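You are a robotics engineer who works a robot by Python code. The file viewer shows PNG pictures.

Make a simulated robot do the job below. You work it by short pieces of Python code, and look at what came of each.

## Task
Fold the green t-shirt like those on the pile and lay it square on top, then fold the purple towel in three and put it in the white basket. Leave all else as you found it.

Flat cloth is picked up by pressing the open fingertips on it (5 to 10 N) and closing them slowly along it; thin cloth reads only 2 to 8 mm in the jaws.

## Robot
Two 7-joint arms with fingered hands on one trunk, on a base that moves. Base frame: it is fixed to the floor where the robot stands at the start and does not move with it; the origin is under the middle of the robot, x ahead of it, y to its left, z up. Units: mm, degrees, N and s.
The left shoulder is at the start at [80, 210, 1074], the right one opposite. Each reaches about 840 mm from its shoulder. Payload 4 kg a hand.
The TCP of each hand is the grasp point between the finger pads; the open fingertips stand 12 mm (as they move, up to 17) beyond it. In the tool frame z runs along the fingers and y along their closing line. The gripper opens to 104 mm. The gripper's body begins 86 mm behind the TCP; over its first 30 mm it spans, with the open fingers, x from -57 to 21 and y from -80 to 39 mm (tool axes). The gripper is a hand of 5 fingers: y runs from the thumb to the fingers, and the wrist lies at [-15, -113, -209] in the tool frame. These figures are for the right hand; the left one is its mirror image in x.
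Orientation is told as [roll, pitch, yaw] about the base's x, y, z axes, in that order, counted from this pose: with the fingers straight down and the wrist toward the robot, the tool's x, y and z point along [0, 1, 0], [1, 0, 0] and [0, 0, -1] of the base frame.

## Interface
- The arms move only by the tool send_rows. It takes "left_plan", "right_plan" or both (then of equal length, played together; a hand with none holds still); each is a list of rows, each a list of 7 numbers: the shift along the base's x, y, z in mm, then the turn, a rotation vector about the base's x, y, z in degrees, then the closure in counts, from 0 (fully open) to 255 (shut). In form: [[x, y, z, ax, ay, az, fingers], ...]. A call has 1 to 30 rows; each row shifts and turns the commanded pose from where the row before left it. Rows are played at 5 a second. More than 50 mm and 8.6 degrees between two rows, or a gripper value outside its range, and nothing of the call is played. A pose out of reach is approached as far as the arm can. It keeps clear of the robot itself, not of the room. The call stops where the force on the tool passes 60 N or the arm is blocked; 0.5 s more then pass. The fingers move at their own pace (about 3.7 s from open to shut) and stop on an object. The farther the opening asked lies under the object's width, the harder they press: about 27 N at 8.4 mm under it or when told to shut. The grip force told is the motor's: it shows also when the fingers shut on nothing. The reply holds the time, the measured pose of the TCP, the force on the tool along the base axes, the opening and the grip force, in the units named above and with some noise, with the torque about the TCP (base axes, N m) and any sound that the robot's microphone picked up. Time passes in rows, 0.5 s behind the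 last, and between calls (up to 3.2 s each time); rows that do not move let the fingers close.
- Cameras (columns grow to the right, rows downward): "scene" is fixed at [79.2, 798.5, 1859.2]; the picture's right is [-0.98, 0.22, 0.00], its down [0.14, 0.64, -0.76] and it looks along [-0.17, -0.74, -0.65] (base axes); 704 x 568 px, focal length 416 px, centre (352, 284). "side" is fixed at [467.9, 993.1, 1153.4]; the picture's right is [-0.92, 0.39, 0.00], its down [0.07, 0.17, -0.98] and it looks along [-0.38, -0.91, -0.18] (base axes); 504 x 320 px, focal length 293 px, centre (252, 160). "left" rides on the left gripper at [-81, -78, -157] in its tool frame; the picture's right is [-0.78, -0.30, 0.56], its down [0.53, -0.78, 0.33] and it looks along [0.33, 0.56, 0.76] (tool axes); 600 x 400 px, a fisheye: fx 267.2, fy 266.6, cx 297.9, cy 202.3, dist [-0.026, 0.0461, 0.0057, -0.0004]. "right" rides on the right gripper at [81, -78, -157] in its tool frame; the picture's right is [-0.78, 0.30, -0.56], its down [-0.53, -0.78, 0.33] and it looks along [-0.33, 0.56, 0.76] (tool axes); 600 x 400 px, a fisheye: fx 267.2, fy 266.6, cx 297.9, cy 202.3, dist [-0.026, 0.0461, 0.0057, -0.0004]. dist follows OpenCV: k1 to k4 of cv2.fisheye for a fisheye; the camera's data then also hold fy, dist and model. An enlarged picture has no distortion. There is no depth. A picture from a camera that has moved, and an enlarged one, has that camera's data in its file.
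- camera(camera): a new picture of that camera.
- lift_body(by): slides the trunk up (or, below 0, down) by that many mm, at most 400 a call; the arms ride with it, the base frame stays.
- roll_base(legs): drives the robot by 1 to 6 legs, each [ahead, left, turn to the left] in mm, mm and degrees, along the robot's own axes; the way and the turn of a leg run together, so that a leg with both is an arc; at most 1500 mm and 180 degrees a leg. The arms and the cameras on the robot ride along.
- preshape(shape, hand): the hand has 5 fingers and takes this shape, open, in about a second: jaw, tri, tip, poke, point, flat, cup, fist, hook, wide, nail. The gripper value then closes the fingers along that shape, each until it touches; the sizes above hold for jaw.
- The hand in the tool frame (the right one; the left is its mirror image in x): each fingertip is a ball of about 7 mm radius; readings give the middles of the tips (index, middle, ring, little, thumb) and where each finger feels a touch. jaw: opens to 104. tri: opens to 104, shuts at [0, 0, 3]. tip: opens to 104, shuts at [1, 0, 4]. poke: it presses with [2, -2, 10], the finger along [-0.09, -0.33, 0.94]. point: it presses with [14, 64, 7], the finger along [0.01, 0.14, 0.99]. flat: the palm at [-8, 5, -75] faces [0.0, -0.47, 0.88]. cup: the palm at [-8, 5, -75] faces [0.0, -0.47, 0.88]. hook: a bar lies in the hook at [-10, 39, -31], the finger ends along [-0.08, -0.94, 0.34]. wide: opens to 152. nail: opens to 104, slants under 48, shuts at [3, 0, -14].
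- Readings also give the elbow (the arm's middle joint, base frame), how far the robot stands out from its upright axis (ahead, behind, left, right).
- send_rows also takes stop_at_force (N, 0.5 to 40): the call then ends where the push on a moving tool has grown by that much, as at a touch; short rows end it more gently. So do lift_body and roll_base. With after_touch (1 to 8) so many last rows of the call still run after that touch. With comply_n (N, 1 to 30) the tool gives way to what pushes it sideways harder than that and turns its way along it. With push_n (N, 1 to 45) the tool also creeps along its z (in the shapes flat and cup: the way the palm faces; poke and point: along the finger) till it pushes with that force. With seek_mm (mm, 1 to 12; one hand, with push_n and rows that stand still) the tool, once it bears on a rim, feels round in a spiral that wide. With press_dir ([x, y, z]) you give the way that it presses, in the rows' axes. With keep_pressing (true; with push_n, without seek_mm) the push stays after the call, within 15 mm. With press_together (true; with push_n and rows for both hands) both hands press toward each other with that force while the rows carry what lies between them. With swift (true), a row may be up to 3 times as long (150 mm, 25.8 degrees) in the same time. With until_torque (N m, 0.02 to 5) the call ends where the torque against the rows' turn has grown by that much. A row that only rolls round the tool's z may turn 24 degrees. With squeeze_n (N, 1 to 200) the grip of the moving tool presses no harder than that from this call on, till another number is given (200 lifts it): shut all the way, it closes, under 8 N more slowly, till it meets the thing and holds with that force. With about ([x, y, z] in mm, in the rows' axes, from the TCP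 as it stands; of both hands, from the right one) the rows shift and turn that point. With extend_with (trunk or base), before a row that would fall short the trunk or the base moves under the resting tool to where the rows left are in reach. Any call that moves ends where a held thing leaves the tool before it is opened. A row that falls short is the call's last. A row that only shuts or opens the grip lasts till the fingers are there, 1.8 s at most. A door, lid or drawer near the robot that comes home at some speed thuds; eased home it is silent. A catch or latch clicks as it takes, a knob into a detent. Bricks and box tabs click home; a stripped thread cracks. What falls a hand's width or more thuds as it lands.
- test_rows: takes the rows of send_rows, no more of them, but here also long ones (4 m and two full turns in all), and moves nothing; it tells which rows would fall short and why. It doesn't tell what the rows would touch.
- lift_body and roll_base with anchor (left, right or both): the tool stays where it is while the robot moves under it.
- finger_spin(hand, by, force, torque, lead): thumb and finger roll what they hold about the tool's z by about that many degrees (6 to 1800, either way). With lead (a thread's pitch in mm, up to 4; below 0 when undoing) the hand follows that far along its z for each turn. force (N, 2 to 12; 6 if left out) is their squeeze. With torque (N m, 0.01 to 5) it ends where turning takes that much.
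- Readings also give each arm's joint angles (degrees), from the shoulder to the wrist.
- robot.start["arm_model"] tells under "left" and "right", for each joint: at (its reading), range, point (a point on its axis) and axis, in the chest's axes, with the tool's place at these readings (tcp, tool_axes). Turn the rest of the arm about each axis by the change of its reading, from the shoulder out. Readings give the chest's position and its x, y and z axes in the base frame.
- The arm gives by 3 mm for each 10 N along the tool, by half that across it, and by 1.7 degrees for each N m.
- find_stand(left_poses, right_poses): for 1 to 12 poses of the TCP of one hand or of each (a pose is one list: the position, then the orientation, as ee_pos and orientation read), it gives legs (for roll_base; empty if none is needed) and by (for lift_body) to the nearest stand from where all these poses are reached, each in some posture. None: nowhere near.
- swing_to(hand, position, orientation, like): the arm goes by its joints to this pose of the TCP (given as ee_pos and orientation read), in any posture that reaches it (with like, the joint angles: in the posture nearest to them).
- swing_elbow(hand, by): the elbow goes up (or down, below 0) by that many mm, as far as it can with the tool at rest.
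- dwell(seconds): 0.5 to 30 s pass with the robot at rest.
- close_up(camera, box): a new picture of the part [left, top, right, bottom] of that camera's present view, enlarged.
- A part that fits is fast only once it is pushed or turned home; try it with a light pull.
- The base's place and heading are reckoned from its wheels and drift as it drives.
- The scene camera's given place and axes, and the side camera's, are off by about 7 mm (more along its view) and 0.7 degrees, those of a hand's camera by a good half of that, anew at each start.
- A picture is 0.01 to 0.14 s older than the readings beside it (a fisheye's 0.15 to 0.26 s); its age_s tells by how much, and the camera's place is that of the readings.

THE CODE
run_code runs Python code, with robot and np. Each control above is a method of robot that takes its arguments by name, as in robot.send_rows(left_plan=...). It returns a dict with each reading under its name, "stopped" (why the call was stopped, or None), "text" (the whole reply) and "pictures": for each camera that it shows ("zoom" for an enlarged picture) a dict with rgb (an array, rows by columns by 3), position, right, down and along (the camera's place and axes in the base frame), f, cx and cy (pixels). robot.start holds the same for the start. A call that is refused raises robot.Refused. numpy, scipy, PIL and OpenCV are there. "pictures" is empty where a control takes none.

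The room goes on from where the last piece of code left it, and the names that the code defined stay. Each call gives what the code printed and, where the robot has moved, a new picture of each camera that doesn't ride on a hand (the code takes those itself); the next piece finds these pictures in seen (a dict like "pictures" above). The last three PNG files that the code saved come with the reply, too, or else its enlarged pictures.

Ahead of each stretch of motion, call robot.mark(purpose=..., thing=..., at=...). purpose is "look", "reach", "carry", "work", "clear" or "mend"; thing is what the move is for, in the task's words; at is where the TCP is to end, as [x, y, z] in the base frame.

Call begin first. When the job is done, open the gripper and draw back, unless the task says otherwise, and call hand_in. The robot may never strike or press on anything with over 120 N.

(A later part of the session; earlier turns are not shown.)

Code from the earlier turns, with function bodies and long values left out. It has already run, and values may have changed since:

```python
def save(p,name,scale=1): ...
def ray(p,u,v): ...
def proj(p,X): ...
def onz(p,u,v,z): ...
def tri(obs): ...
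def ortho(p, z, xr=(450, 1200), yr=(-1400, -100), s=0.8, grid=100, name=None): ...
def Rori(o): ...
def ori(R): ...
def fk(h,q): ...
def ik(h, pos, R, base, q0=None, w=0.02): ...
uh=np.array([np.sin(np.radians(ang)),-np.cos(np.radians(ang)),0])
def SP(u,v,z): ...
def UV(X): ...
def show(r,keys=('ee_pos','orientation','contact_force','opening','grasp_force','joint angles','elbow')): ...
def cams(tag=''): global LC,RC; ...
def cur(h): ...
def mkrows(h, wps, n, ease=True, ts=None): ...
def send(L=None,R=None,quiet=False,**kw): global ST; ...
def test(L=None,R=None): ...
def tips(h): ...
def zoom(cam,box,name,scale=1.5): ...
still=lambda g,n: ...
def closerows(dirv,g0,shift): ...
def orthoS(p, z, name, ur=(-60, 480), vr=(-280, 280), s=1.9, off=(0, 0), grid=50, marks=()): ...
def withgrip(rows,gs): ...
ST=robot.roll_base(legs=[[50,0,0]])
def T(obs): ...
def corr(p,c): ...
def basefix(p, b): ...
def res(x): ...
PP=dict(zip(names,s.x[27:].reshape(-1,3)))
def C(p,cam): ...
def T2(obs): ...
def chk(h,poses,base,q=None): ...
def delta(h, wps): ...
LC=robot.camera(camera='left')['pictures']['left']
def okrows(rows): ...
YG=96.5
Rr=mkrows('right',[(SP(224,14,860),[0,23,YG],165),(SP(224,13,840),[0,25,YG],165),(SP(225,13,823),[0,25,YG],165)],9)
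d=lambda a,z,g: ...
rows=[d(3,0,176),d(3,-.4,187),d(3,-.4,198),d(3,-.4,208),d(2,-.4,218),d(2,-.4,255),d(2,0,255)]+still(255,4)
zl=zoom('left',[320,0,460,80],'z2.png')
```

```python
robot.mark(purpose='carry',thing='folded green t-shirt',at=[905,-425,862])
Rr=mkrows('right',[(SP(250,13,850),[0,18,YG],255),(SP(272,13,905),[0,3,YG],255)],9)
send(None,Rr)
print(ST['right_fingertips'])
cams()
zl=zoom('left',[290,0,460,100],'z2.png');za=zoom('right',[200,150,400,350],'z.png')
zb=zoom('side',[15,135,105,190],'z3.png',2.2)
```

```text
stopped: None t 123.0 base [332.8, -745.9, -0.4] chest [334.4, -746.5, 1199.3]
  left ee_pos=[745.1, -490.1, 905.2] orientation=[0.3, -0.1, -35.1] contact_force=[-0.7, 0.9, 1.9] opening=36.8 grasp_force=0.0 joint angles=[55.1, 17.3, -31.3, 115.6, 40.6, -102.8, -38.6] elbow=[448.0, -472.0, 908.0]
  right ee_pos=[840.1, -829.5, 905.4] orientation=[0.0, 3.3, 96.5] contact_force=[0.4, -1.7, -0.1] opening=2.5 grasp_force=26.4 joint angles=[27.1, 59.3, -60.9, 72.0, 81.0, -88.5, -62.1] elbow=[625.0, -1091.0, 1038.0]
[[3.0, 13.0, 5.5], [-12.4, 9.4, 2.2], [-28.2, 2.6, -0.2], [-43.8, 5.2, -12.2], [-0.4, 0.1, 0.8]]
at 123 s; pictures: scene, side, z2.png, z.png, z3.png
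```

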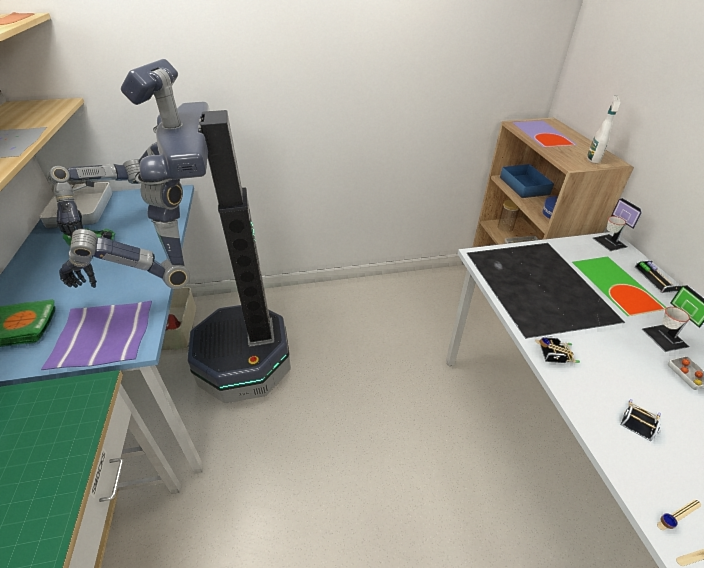

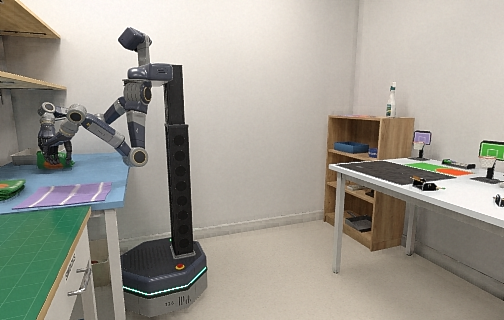

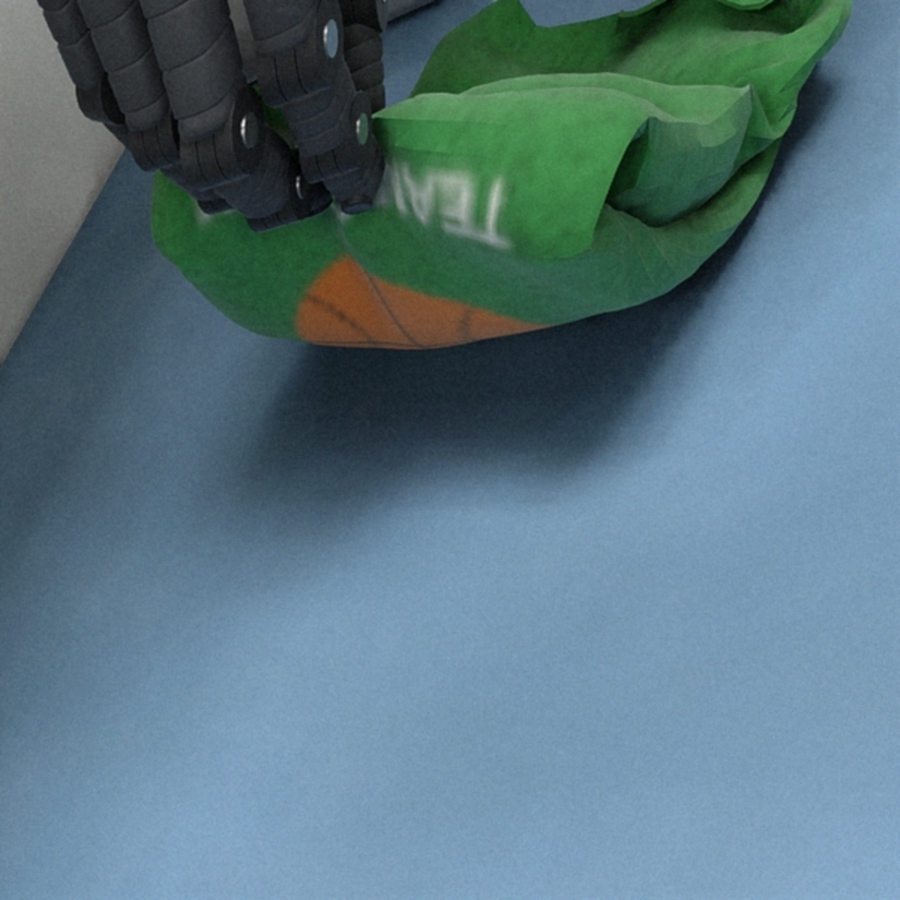

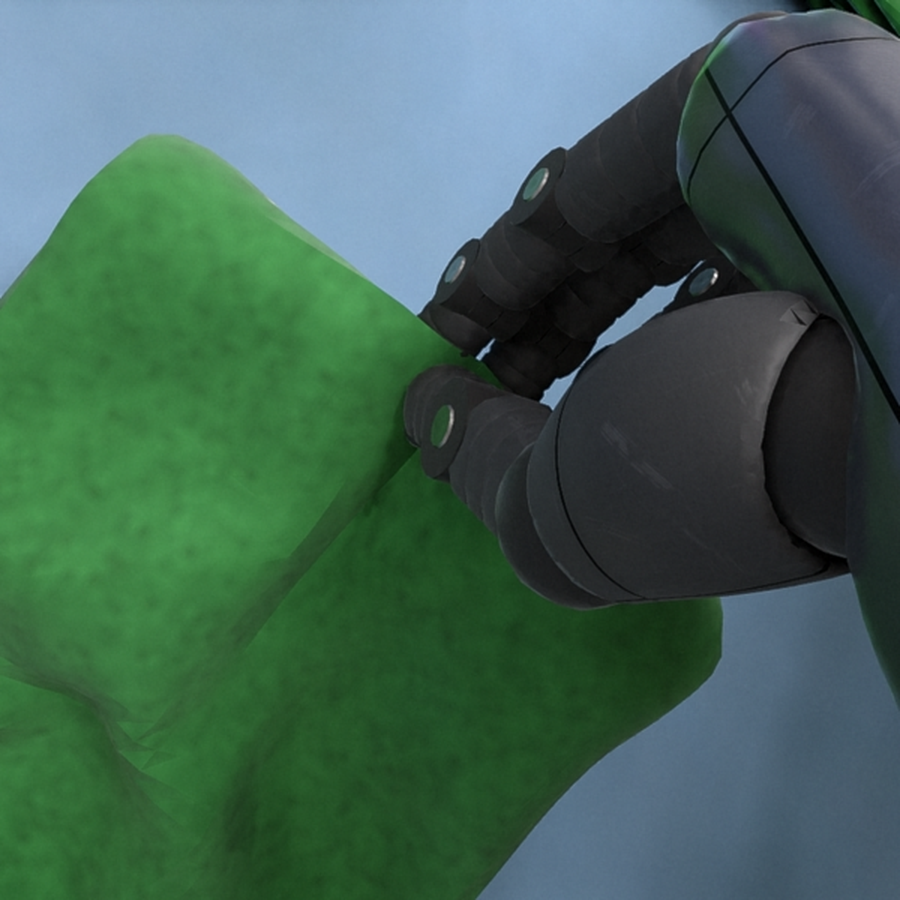

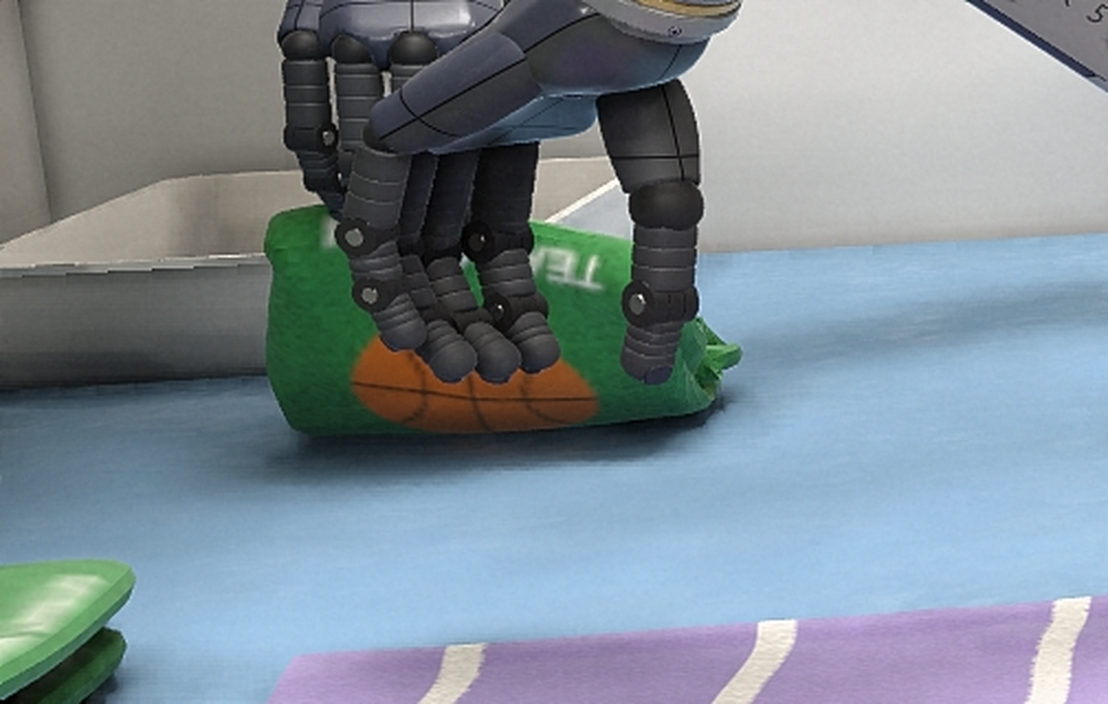

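```python
Rr=mkrows('right',[(SP(305,12,980),[0,-15,YG-2],255),(SP(315,5,1050),[0,-32,YG-10],255)],14)
t=robot.test_rows(right_plan=Rr);print(t['text'][:200])
if 'every row is in reach' in t['text']:
    send(None,Rr)
print(ST['right_fingertips'])
cams()
zs=zoom('scene',[30,160,140,270],'z.png')
zb=zoom('side',[5,105,125,185],'z3.png',2.2)
save(RC,'r.png',1.6)
```

```text
every row is in reach
right fingertips at the last pose, as now bent (base frame): [[834.0, -858.0, 1052.0], [849.0, -864.0, 1052.0], [864.0, -871.0, 1051.0], [879.0, -877.0, 1063.0], [836.0, -872.0, 
stopped: None t 126.7 base [332.8, -745.9, -0.4] chest [334.2, -746.9, 1199.4]
  left ee_pos=[745.1, -490.3, 905.3] orientation=[0.3, -0.1, -35.1] contact_force=[-0.7, 1.2, 1.9] opening=36.8 grasp_force=0.2 joint angles=[55.1, 17.3, -31.4, 115.6, 40.5, -102.7, -38.6] elbow=[448.0, -472.0, 908.0]
  right ee_pos=[836.0, -872.2, 1049.6] orientation=[-0.1, -32.1, 86.4] contact_force=[1.9, -3.7, -3.3] opening=2.4 grasp_force=26.8 joint angles=[40.0, 54.8, -41.7, 77.1, 104.7, -91.1, -60.8] elbow=[580.0, -1122.1, 1014.0]
[[2.5, 12.5, 5.6], [-11.9, 9.0, 4.3], [-28.2, 2.6, -0.2], [-43.8, 5.2, -12.2], [-0.1, 0.1, -1.1]]
at 127 s; pictures: scene, side, z.png, z3.png, r.png
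```

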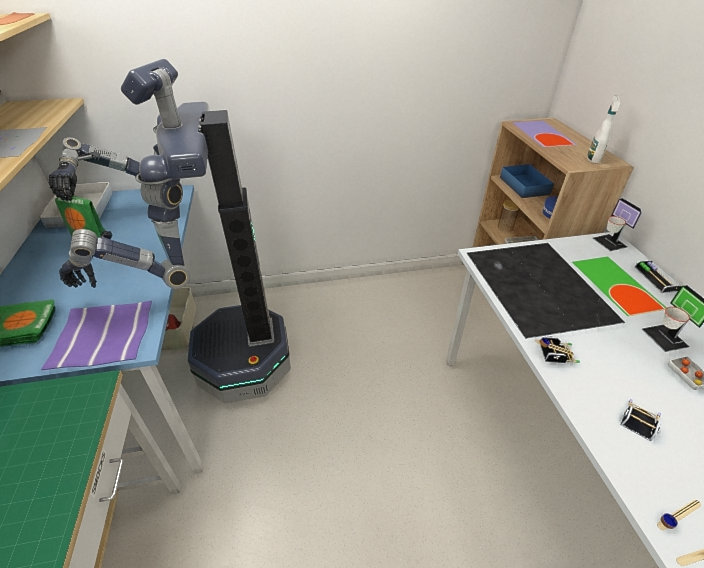

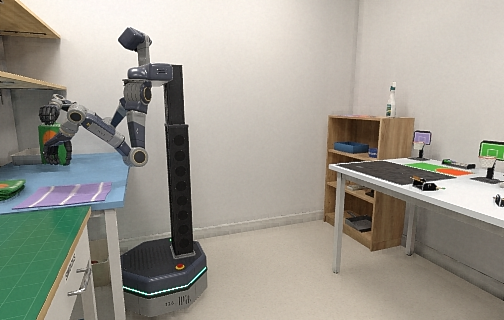

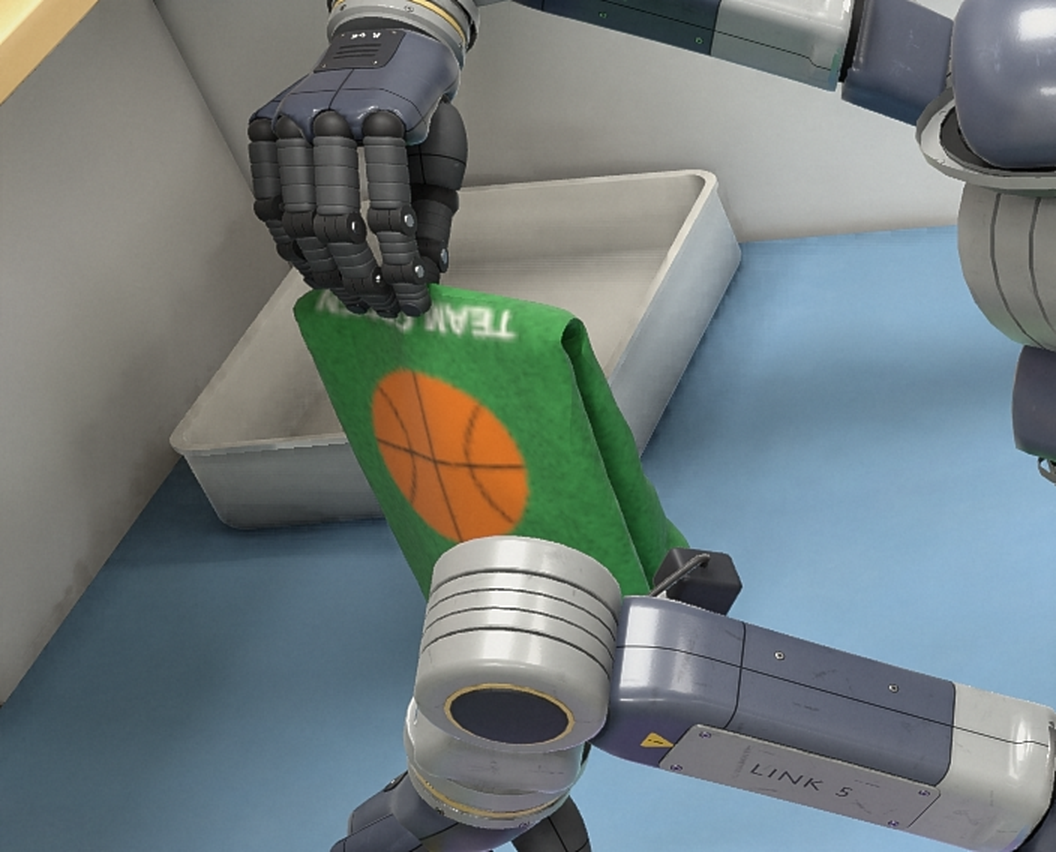

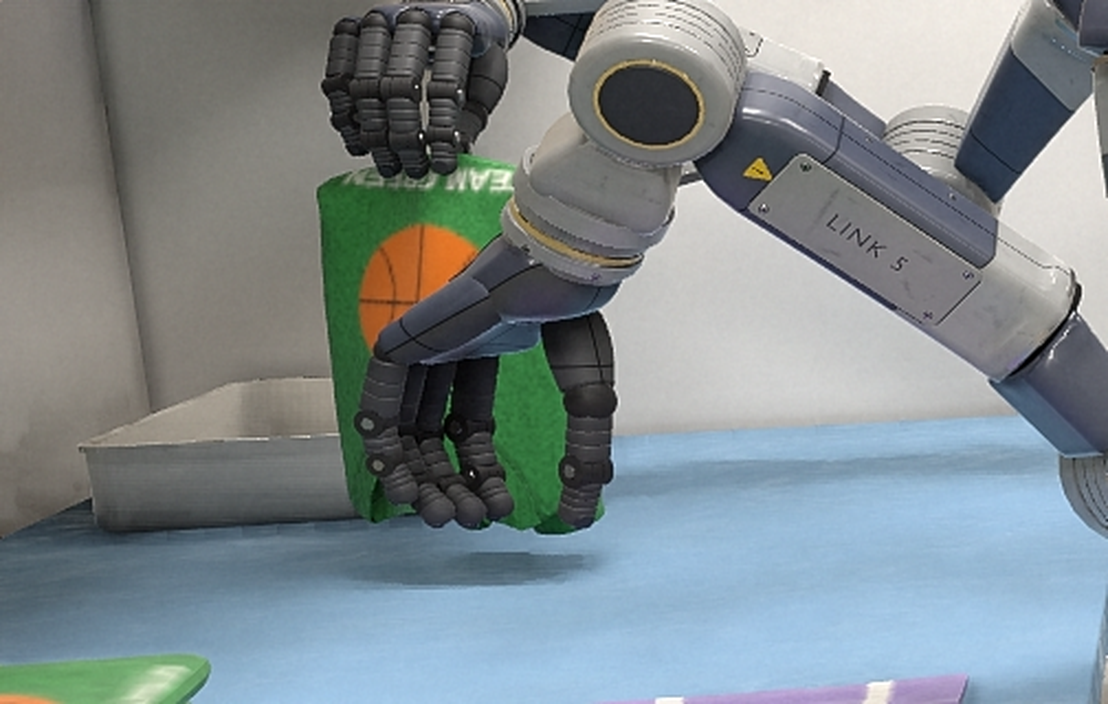

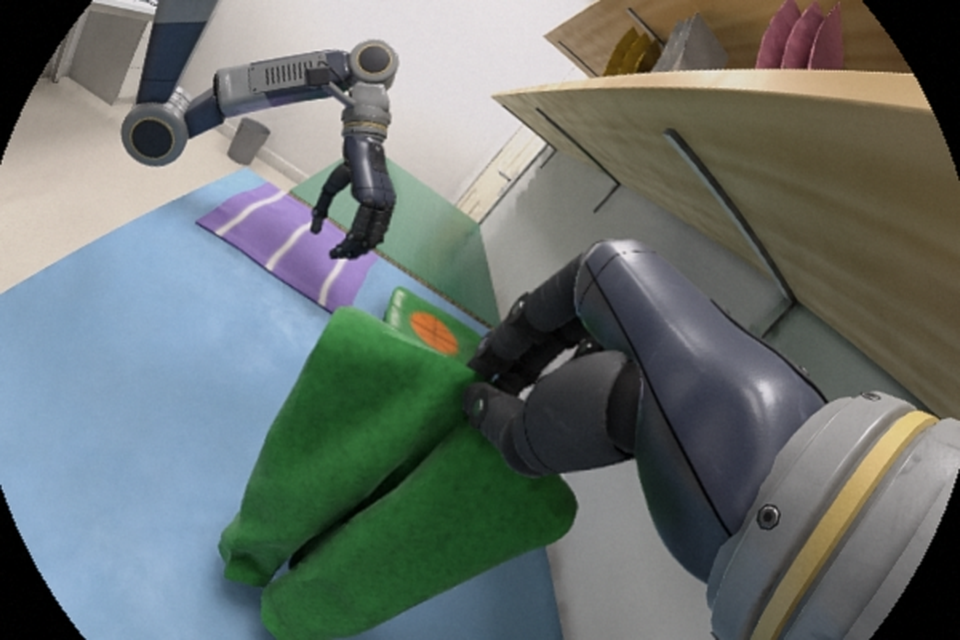

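```python
bx,by,bh=ST['robot x, y, heading'];c,s_=np.cos(np.radians(bh)),np.sin(np.radians(bh))
dx,dy=275-bx,-440-by
ST=robot.roll_base(legs=[[float(c*dx+s_*dy),float(-s_*dx+c*dy),0]]);show(ST)
cams()
zs=zoom('scene',[0,190,160,350],'z.png')
```

```text
stopped: None t 130.0 base [277.0, -438.9, -0.6] chest [278.7, -437.7, 1199.5]
  left ee_pos=[689.9, -182.0, 905.1] orientation=[0.3, -0.1, -35.2] contact_force=[-0.4, 0.0, 0.6] opening=36.8 grasp_force=0.2 joint angles=[55.0, 17.2, -31.4, 115.6, 40.5, -102.7, -38.6] elbow=[393.0, -164.0, 908.0]
  right ee_pos=[780.4, -563.5, 1049.6] orientation=[-0.1, -32.0, 86.4] contact_force=[0.2, -2.6, -2.9] opening=2.4 grasp_force=26.6 joint angles=[39.9, 54.8, -41.7, 77.1, 104.7, -91.1, -60.8] elbow=[524.0, -813.0, 1014.0]
at 131 s; pictures: scene, side, l.png, r.png, z.png
```

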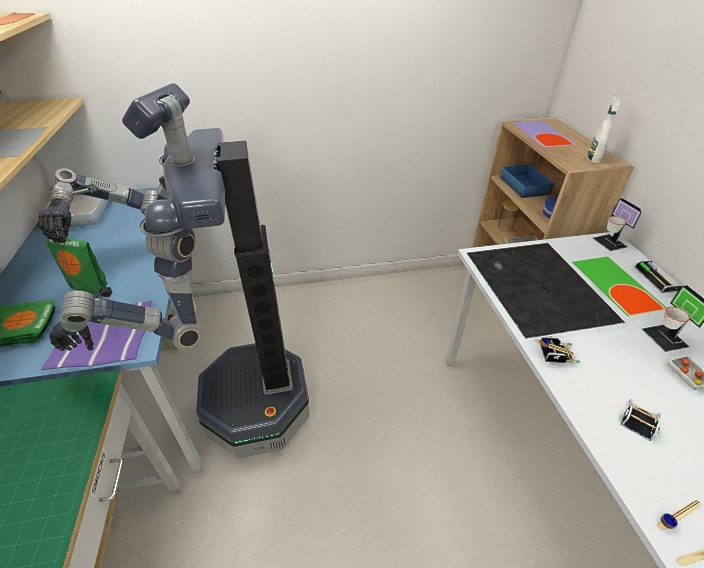

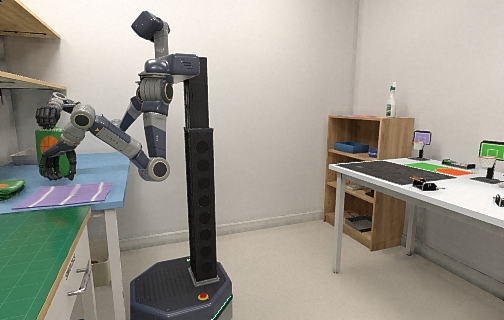

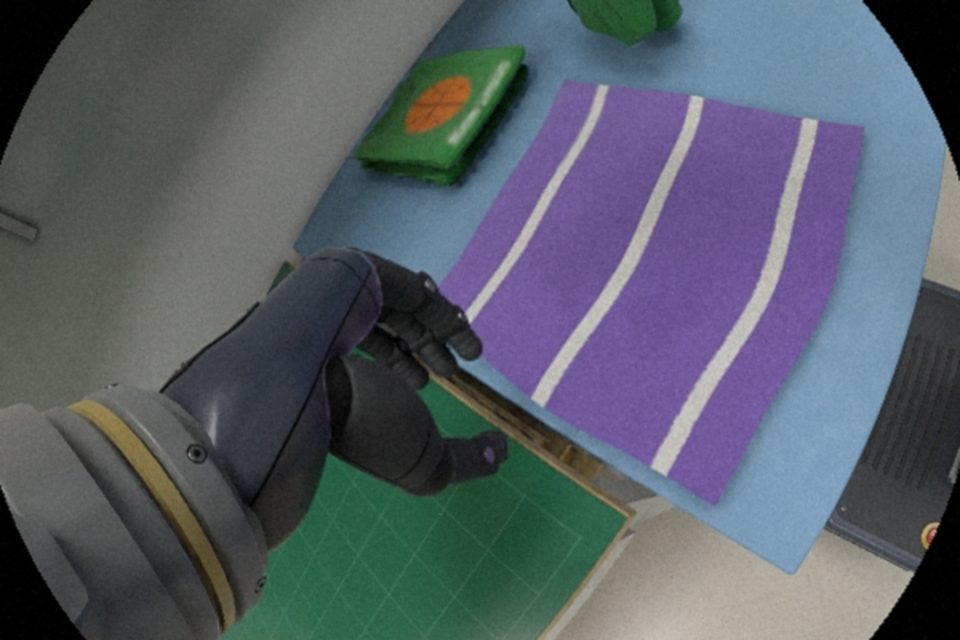

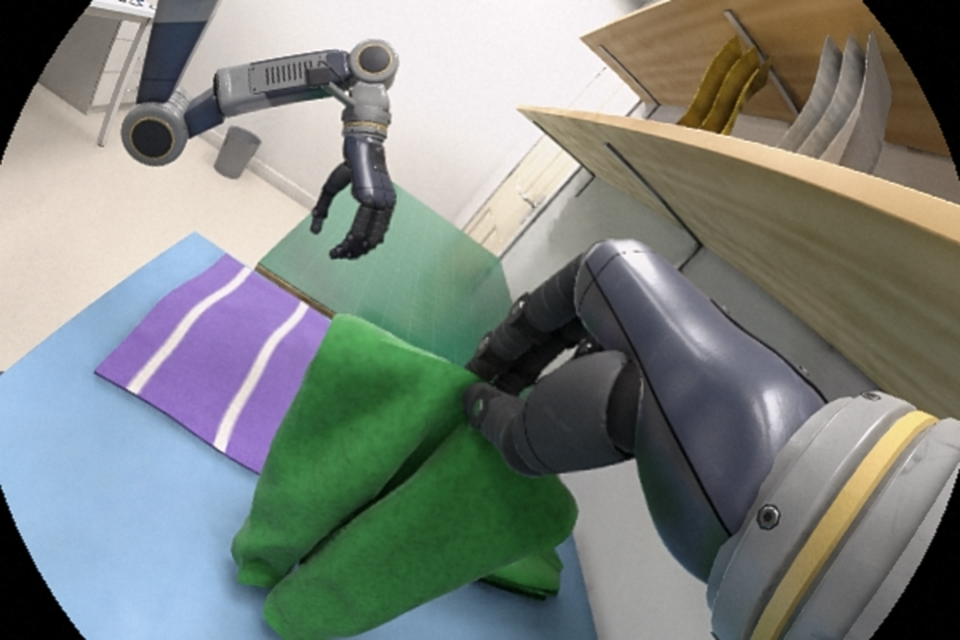

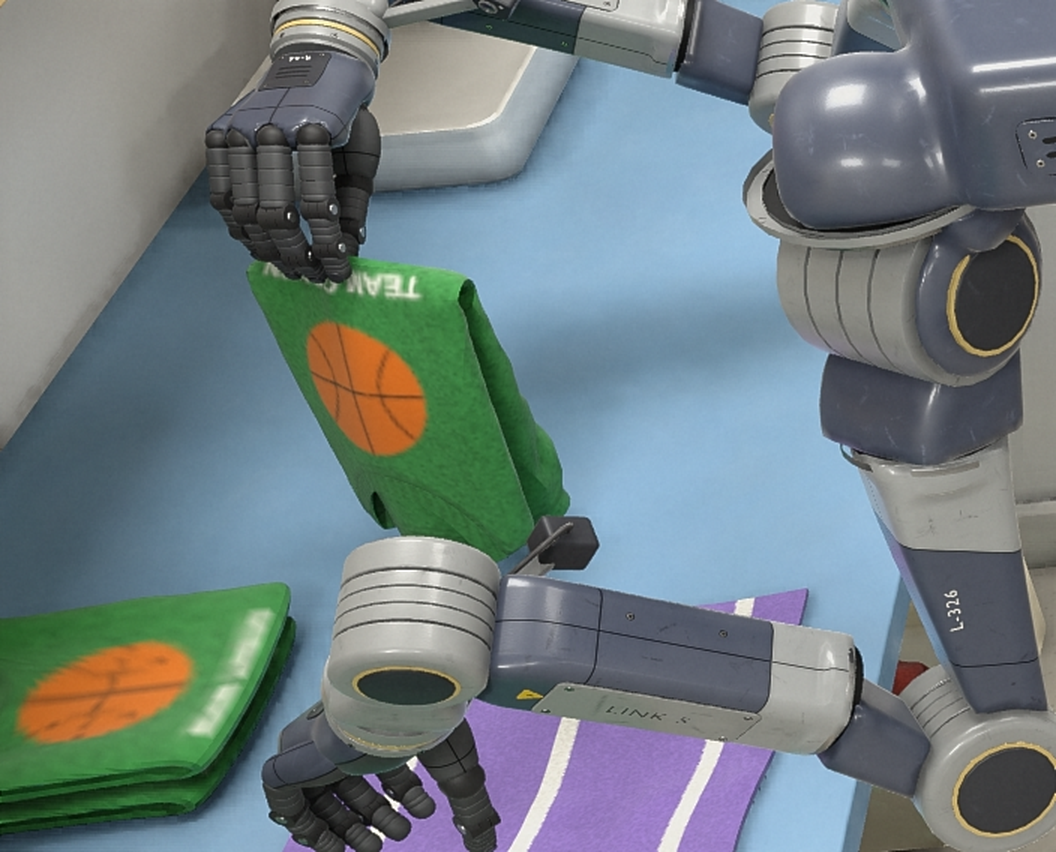

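```python
cl=C(LC,'left');LT0=cl
for n,(u,v) in dict(tNL=(716,505),tNR=(863,127),tFR=(566,81)).items(): print(n,onz(cl,u/1.6,v/1.6,805).round(),PP[n].round())
print('table back edge',[onz(cl,u/1.6,v/1.6,801).round() for u,v in [(294,247),(420,52),(460,3)]])
cs=C(zs,'scene')
a=onz(cs,249/1.5,266/1.5,1035);b=onz(cs,470/1.5,284/1.5,1035);print(a.round(),b.round(),np.degrees(np.arctan2(*(a-b)[1::-1])))
cr_=C(RC,'right');a=onz(cr_,577/1.6,505/1.6,1035);b=onz(cr_,337/1.6,315/1.6,1035);print(a.round(),b.round(),np.degrees(np.arctan2(*(a-b)[1::-1])))
zl=zoom('left',[200,10,350,130],'z2.png')
ortho(C(zl,'left'),838,xr=(850,1180),yr=(-560,-280),s=2.5,grid=50,name='o1.png')
```

```text
tNL [ 575. -185.  805.] [ 573. -181.  805.]
tNR [ 560. -465.  805.] [ 559. -461.  805.]
tFR [ 841. -487.  805.] [ 842. -483.  806.]
table back edge [array([1201., -205.,  801.]), array([1195., -599.,  801.]), array([1189., -734.,  801.])]
[ 854. -597. 1035.] [ 708. -541. 1035.] -20.927595513695042
[ 857. -587. 1035.] [ 710. -535. 1035.] -19.322850325682097
at 134 s; pictures: z2.png, o1.png
```

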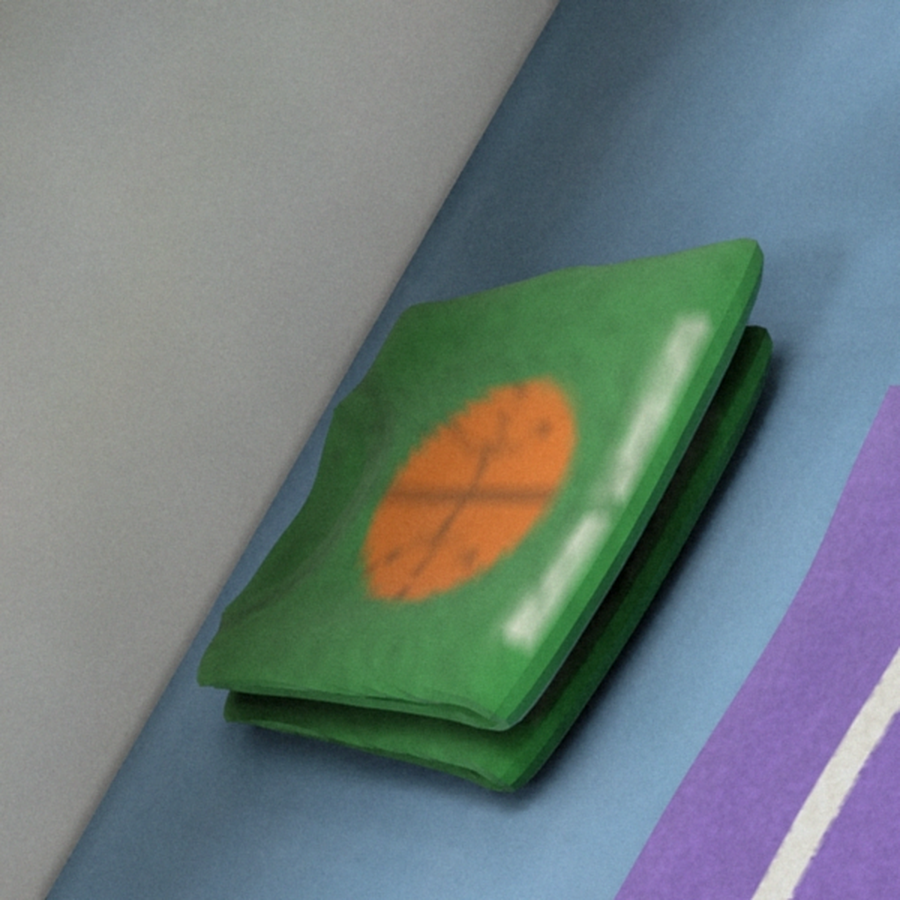

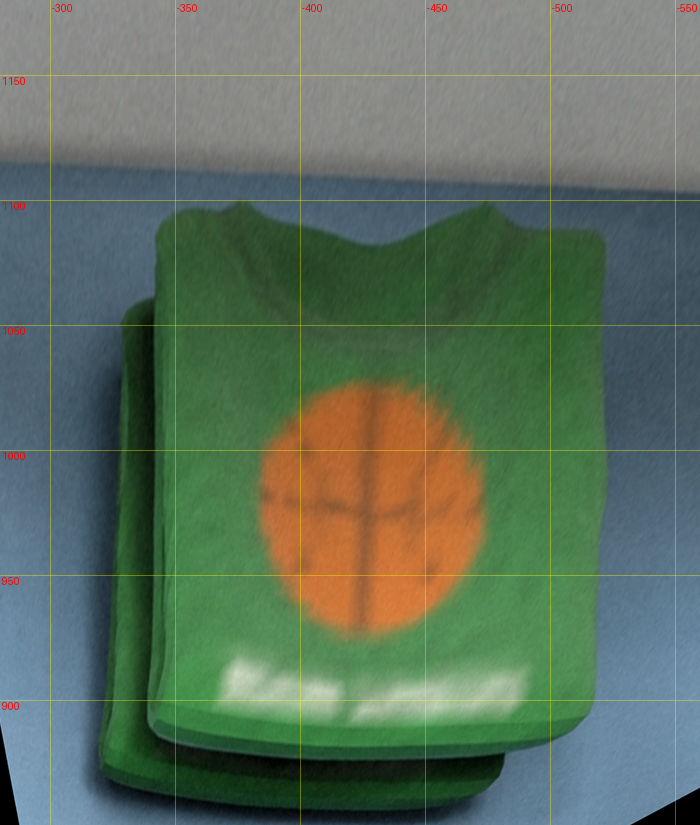

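```python
Rr=mkrows('right',[([860,-520,1078],[0,-40,58],255),([990,-455,1088],[0,-44,28],255),([1122,-431,1086],[0,-45,15],255)],20)
print(okrows(Rr))
t=robot.test_rows(right_plan=Rr);print(t['text'][:200])
chk('right',[([860,-520,1078],[0,-40,58]),([990,-455,1088],[0,-44,28]),([1122,-431,1086],[0,-45,15]),([900,-428,866],[0,-45,15])],(277,-439,-.6,1199))
if 'every row is in reach' in t['text']:
    send(None,Rr)
cams()
zl=zoom('left',[130,0,370,160],'z2.png')
```

```text
(np.float64(23.5), np.float64(5.2))
every row is in reach
right fingertips at the last pose, as now bent (base frame): [[1133.0, -426.0, 1091.0], [1134.0, -441.0, 1090.0], [1131.0, -458.0, 1088.0], [1128.0, -475.0, 1098.0], [1121.0, -43
   right [ 860 -520 1078] [0, -40, 58] err 0.0 [ 35.  49. -40.  86.  86. -62. -42.] elbow [ 520. -785.  991.] wrist [ 755. -716. 1165.]
   right [ 990 -455 1088] [0, -44, 28] err 0.0 [  8.  51. -29.  75.  31. -38.  -4.] elbow [ 571. -689.  997.] wrist [ 797. -575. 1160.]
   right [1122 -431 1086] [0, -45, 15] err 0.0 [-10.  72. -21.  28.   6. -17.  15.] elbow [ 630. -608. 1091.] wrist [ 905. -505. 1154.]
   right [ 900 -428  866] [0, -45, 15] err 0.1 [-28.  16.   5.  76. -41. -12.  40.] elbow [ 408. -618.  906.] wrist [ 683. -502.  934.]
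stopped: None t 138.8 base [277.0, -438.9, -0.6] chest [279.7, -437.6, 1199.4]
  left ee_pos=[690.3, -182.1, 904.9] orientation=[0.3, -0.1, -35.2] contact_force=[-1.0, -0.1, 0.7] opening=36.8 grasp_force=0.0 joint angles=[55.1, 17.2, -31.4, 115.7, 40.5, -102.8, -38.6] elbow=[392.0, -165.0, 908.0]
  right ee_pos=[1122.6, -432.2, 1085.8] orientation=[0.1, -45.1, 14.8] contact_force=[1.5, -1.2, -1.6] opening=2.2 grasp_force=26.7 joint angles=[-8.5, 72.0, -27.1, 30.1, 5.5, -17.9, 20.5] elbow=[632.0, -620.0, 1090.0]
at 140 s; pictures: scene, side, l.png, r.png, z2.png
```

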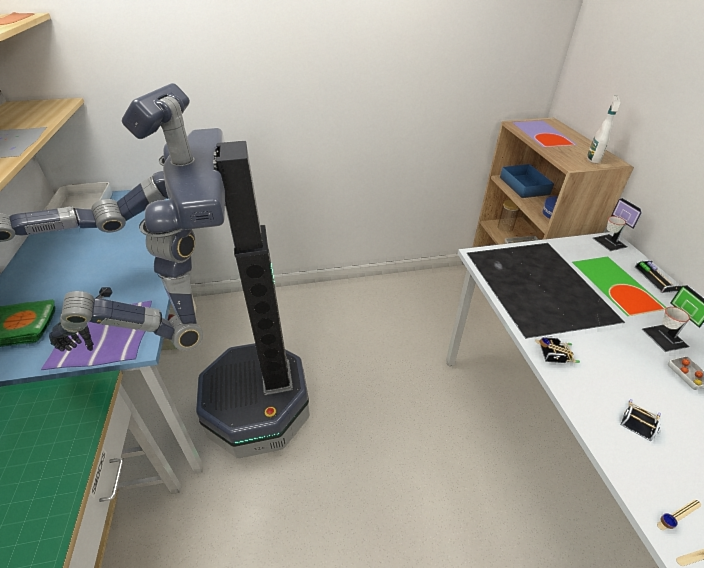

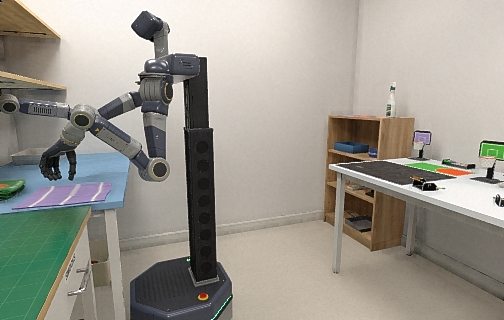

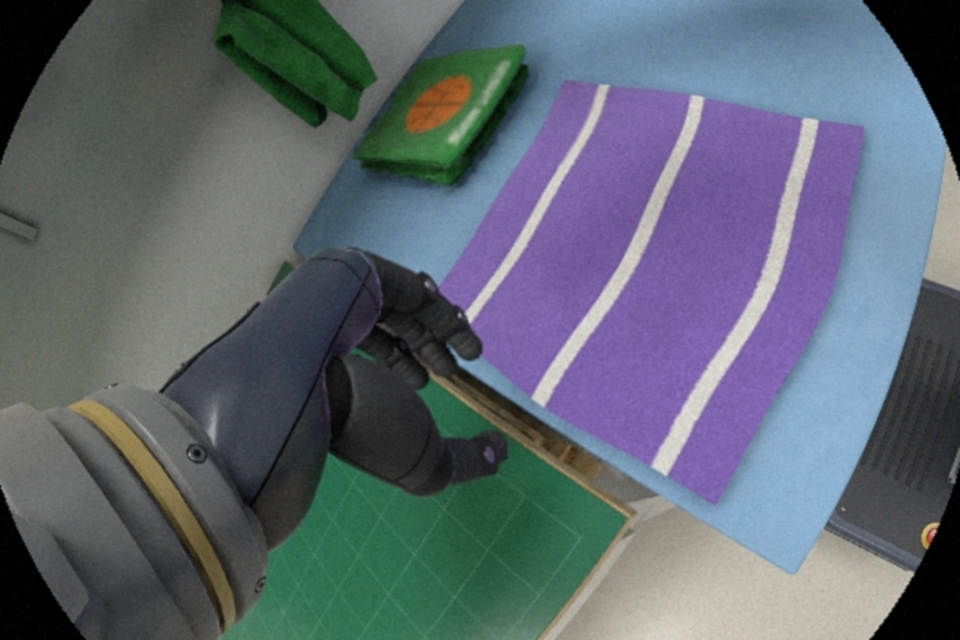

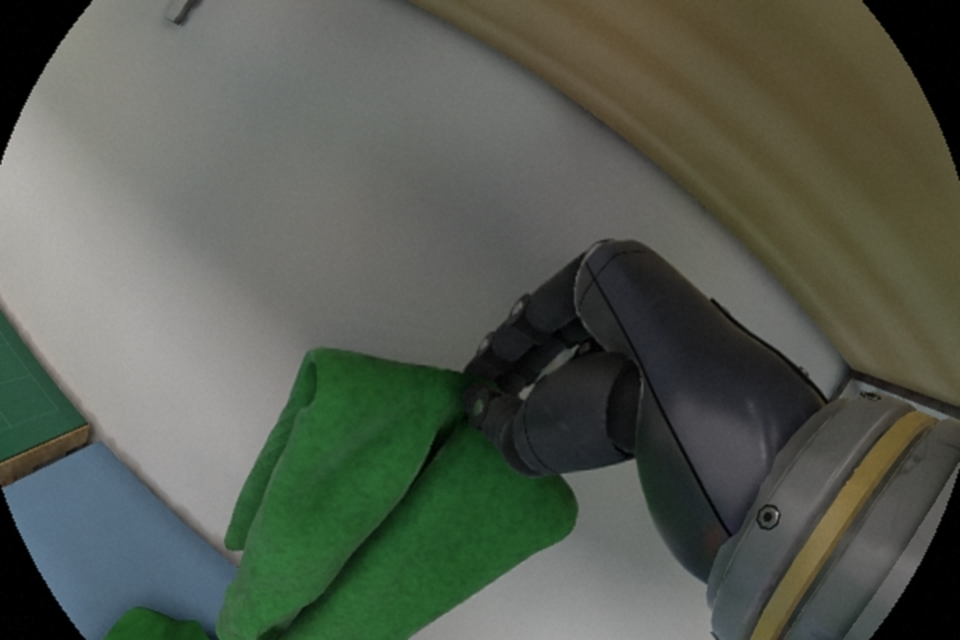

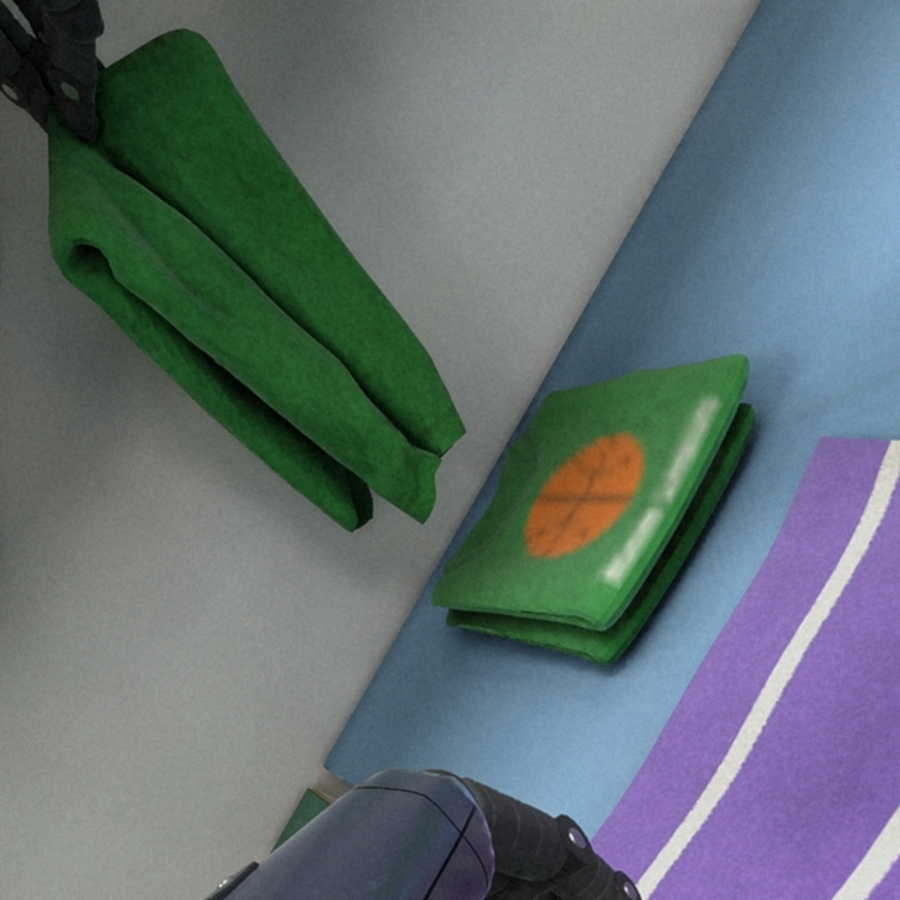

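```python
czl=C(zl,'left');cr_=C(RC,'right')
print('top left',T2([(czl,62/1.5,262/1.5),(cr_,315/1.6,352/1.6)]))
print('top right',T2([(czl,190/1.5,32/1.5),(cr_,578/1.6,508/1.6)]))
print('chest bottom left',T2([(czl,353/1.5,529/1.5),(cr_,229/1.6,547/1.6)]))
print('hem bottom left',T2([(czl,424/1.5,522/1.5),(cr_,217/1.6,628/1.6)]))
for z in (860,875,890):
    print(z,onz(czl,465/1.5,433/1.5,z).round(),onz(czl,440/1.5,457/1.5,z).round(),onz(czl,424/1.5,522/1.5,z).round(),onz(czl,353/1.5,529/1.5,z).round())
print(proj(czl,np.array(ST['right_ee_pos']))*1.5)
```

```text
top left ([1100.5, -362.9, 1069.2], [0.6, 0.6])
top right ([1120.0, -506.5, 1070.8], [0.1, 0.1])
chest bottom left ([1138.3, -366.3, 888.1], [3.1, 3.1])
hem bottom left ([1092.6, -390.4, 866.2], [3.3, 3.3])
860 [1125. -471.  860.] [1144. -452.  860.] [1112. -394.  860.] [1232. -390.  860.]
875 [1085. -451.  875.] [1103. -434.  875.] [1073. -380.  875.] [1185. -376.  875.]
890 [1045. -432.  890.] [1061. -416.  890.] [1034. -366.  890.] [1137. -363.  890.]
[[ 83.44591526 120.81913347]]
at 140 s; pictures: none, as the robot has not moved
```

```python
wp=[([1133,-428,1062],[0,-49,7],255),([1112,-428,1030],[0,-49,6],255),([1060,-427,978],[0,-48,6],255),([1005,-426,930],[0,-47,6],255)]
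Rr=mkrows('right',wp,20,ts=[.2,.38,.7,1])
print(okrows(Rr))
t=robot.test_rows(right_plan=Rr);print(t['text'][:200])
if 'every row is in reach' in t['text']:
    send(None,Rr)
cams()
zl=zoom('left',[160,0,360,140],'z2.png')
zs=zoom('scene',[0,260,90,350],'z.png')
```

```text
(np.float64(14.5), np.float64(2.1))
every row is in reach
right fingertips at the last pose, as now bent (base frame): [[1016.0, -422.0, 936.0], [1015.0, -437.0, 934.0], [1010.0, -453.0, 933.0], [1004.0, -469.0, 942.0], [1004.0, -427.0,
stopped: None t 145.9 base [277.0, -438.9, -0.6] chest [279.0, -437.5, 1199.4]
  left ee_pos=[690.3, -182.0, 904.9] orientation=[0.3, -0.1, -35.2] contact_force=[-1.0, 0.0, 0.7] opening=36.8 grasp_force=0.1 joint angles=[55.0, 17.3, -31.4, 115.6, 40.5, -102.7, -38.6] elbow=[393.0, -164.0, 908.0]
  right ee_pos=[1004.2, -425.5, 929.7] orientation=[-0.4, -46.8, 6.3] contact_force=[2.0, -1.3, 0.8] opening=2.2 grasp_force=27.4 joint angles=[-17.4, 37.0, -13.1, 58.3, -56.4, -24.3, 64.3] elbow=[513.0, -606.0, 948.0]
at 146 s; pictures: scene, side, r.png, z2.png, z.png
```

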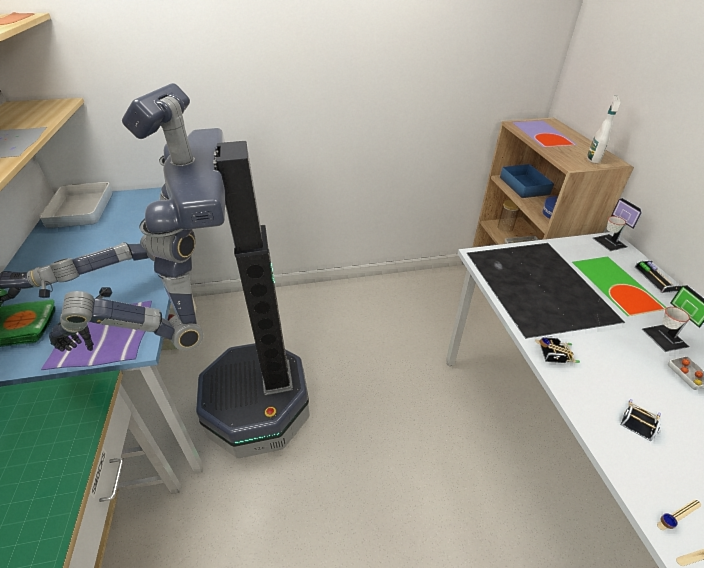

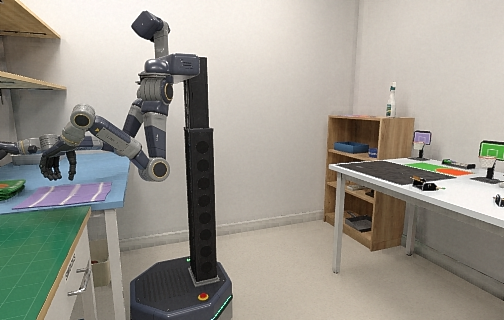

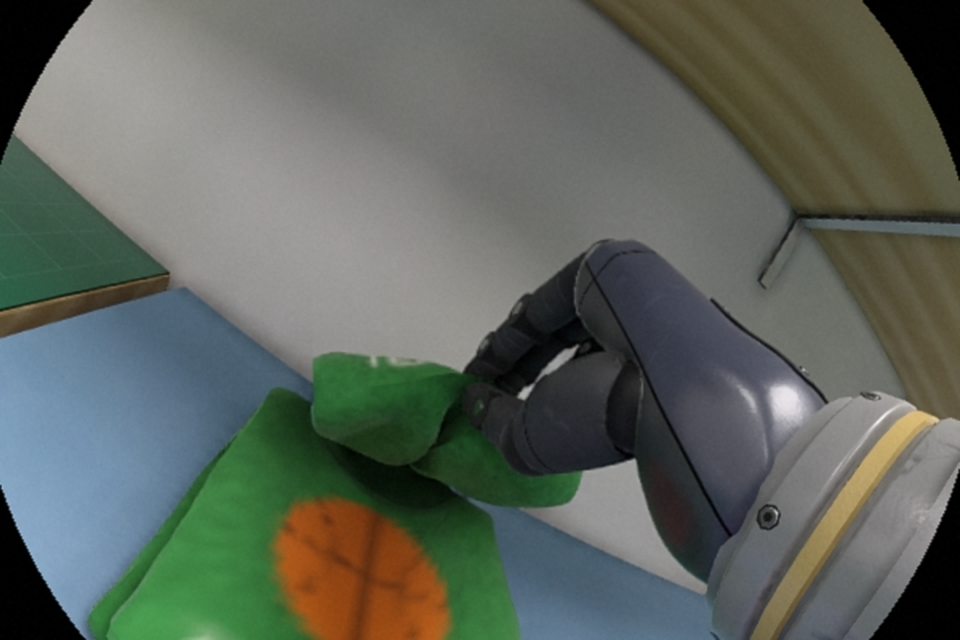

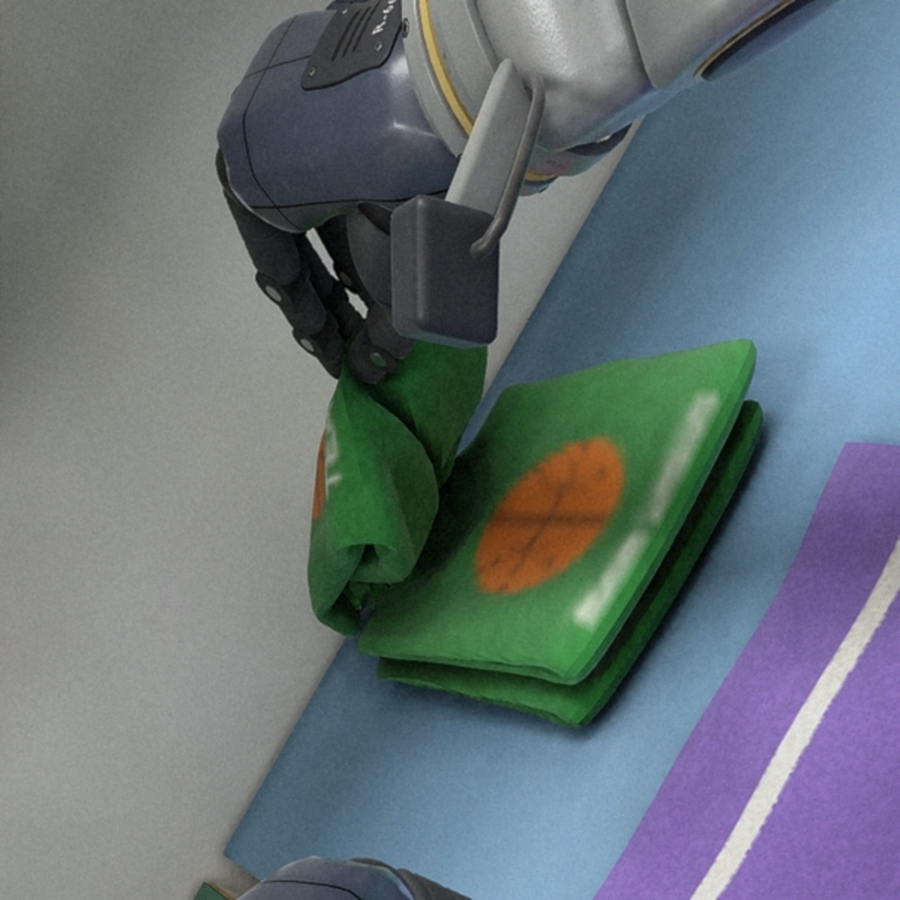

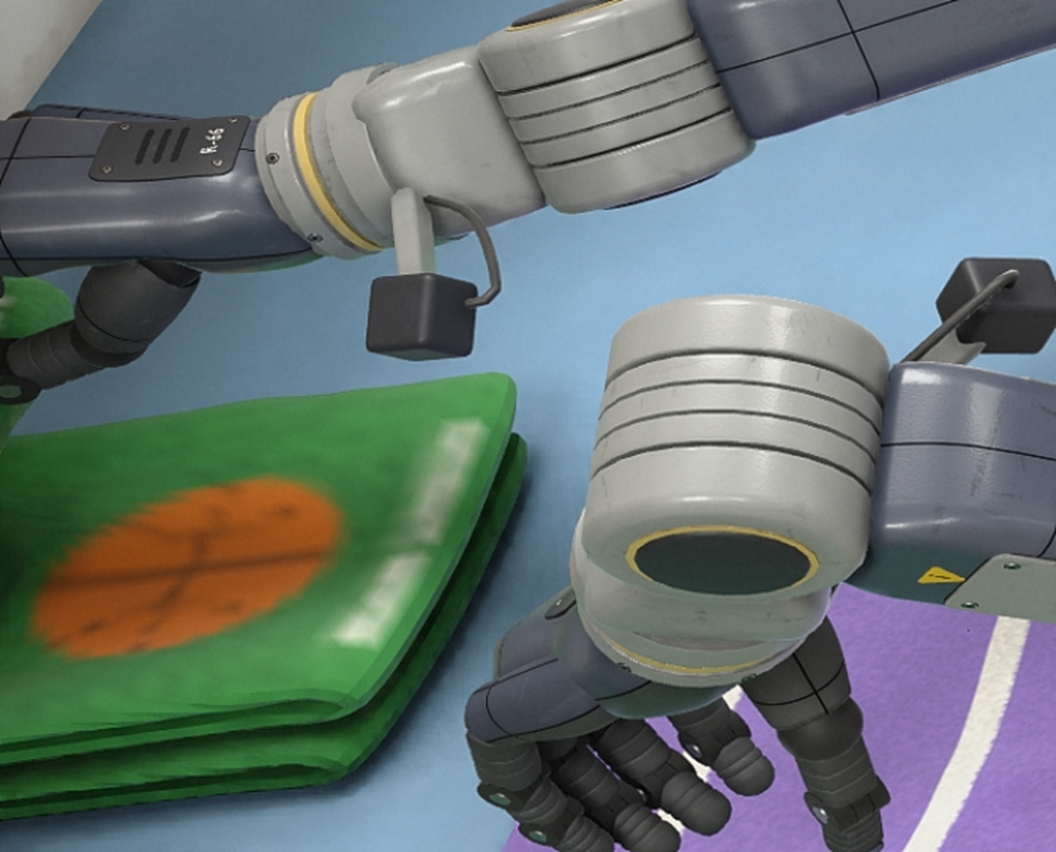

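```python
zl=zoom('left',[200,50,280,120],'z2.png')
za=zoom('right',[150,200,380,400],'z.png')
```

```text
at 146 s; pictures: z2.png, z.png
```

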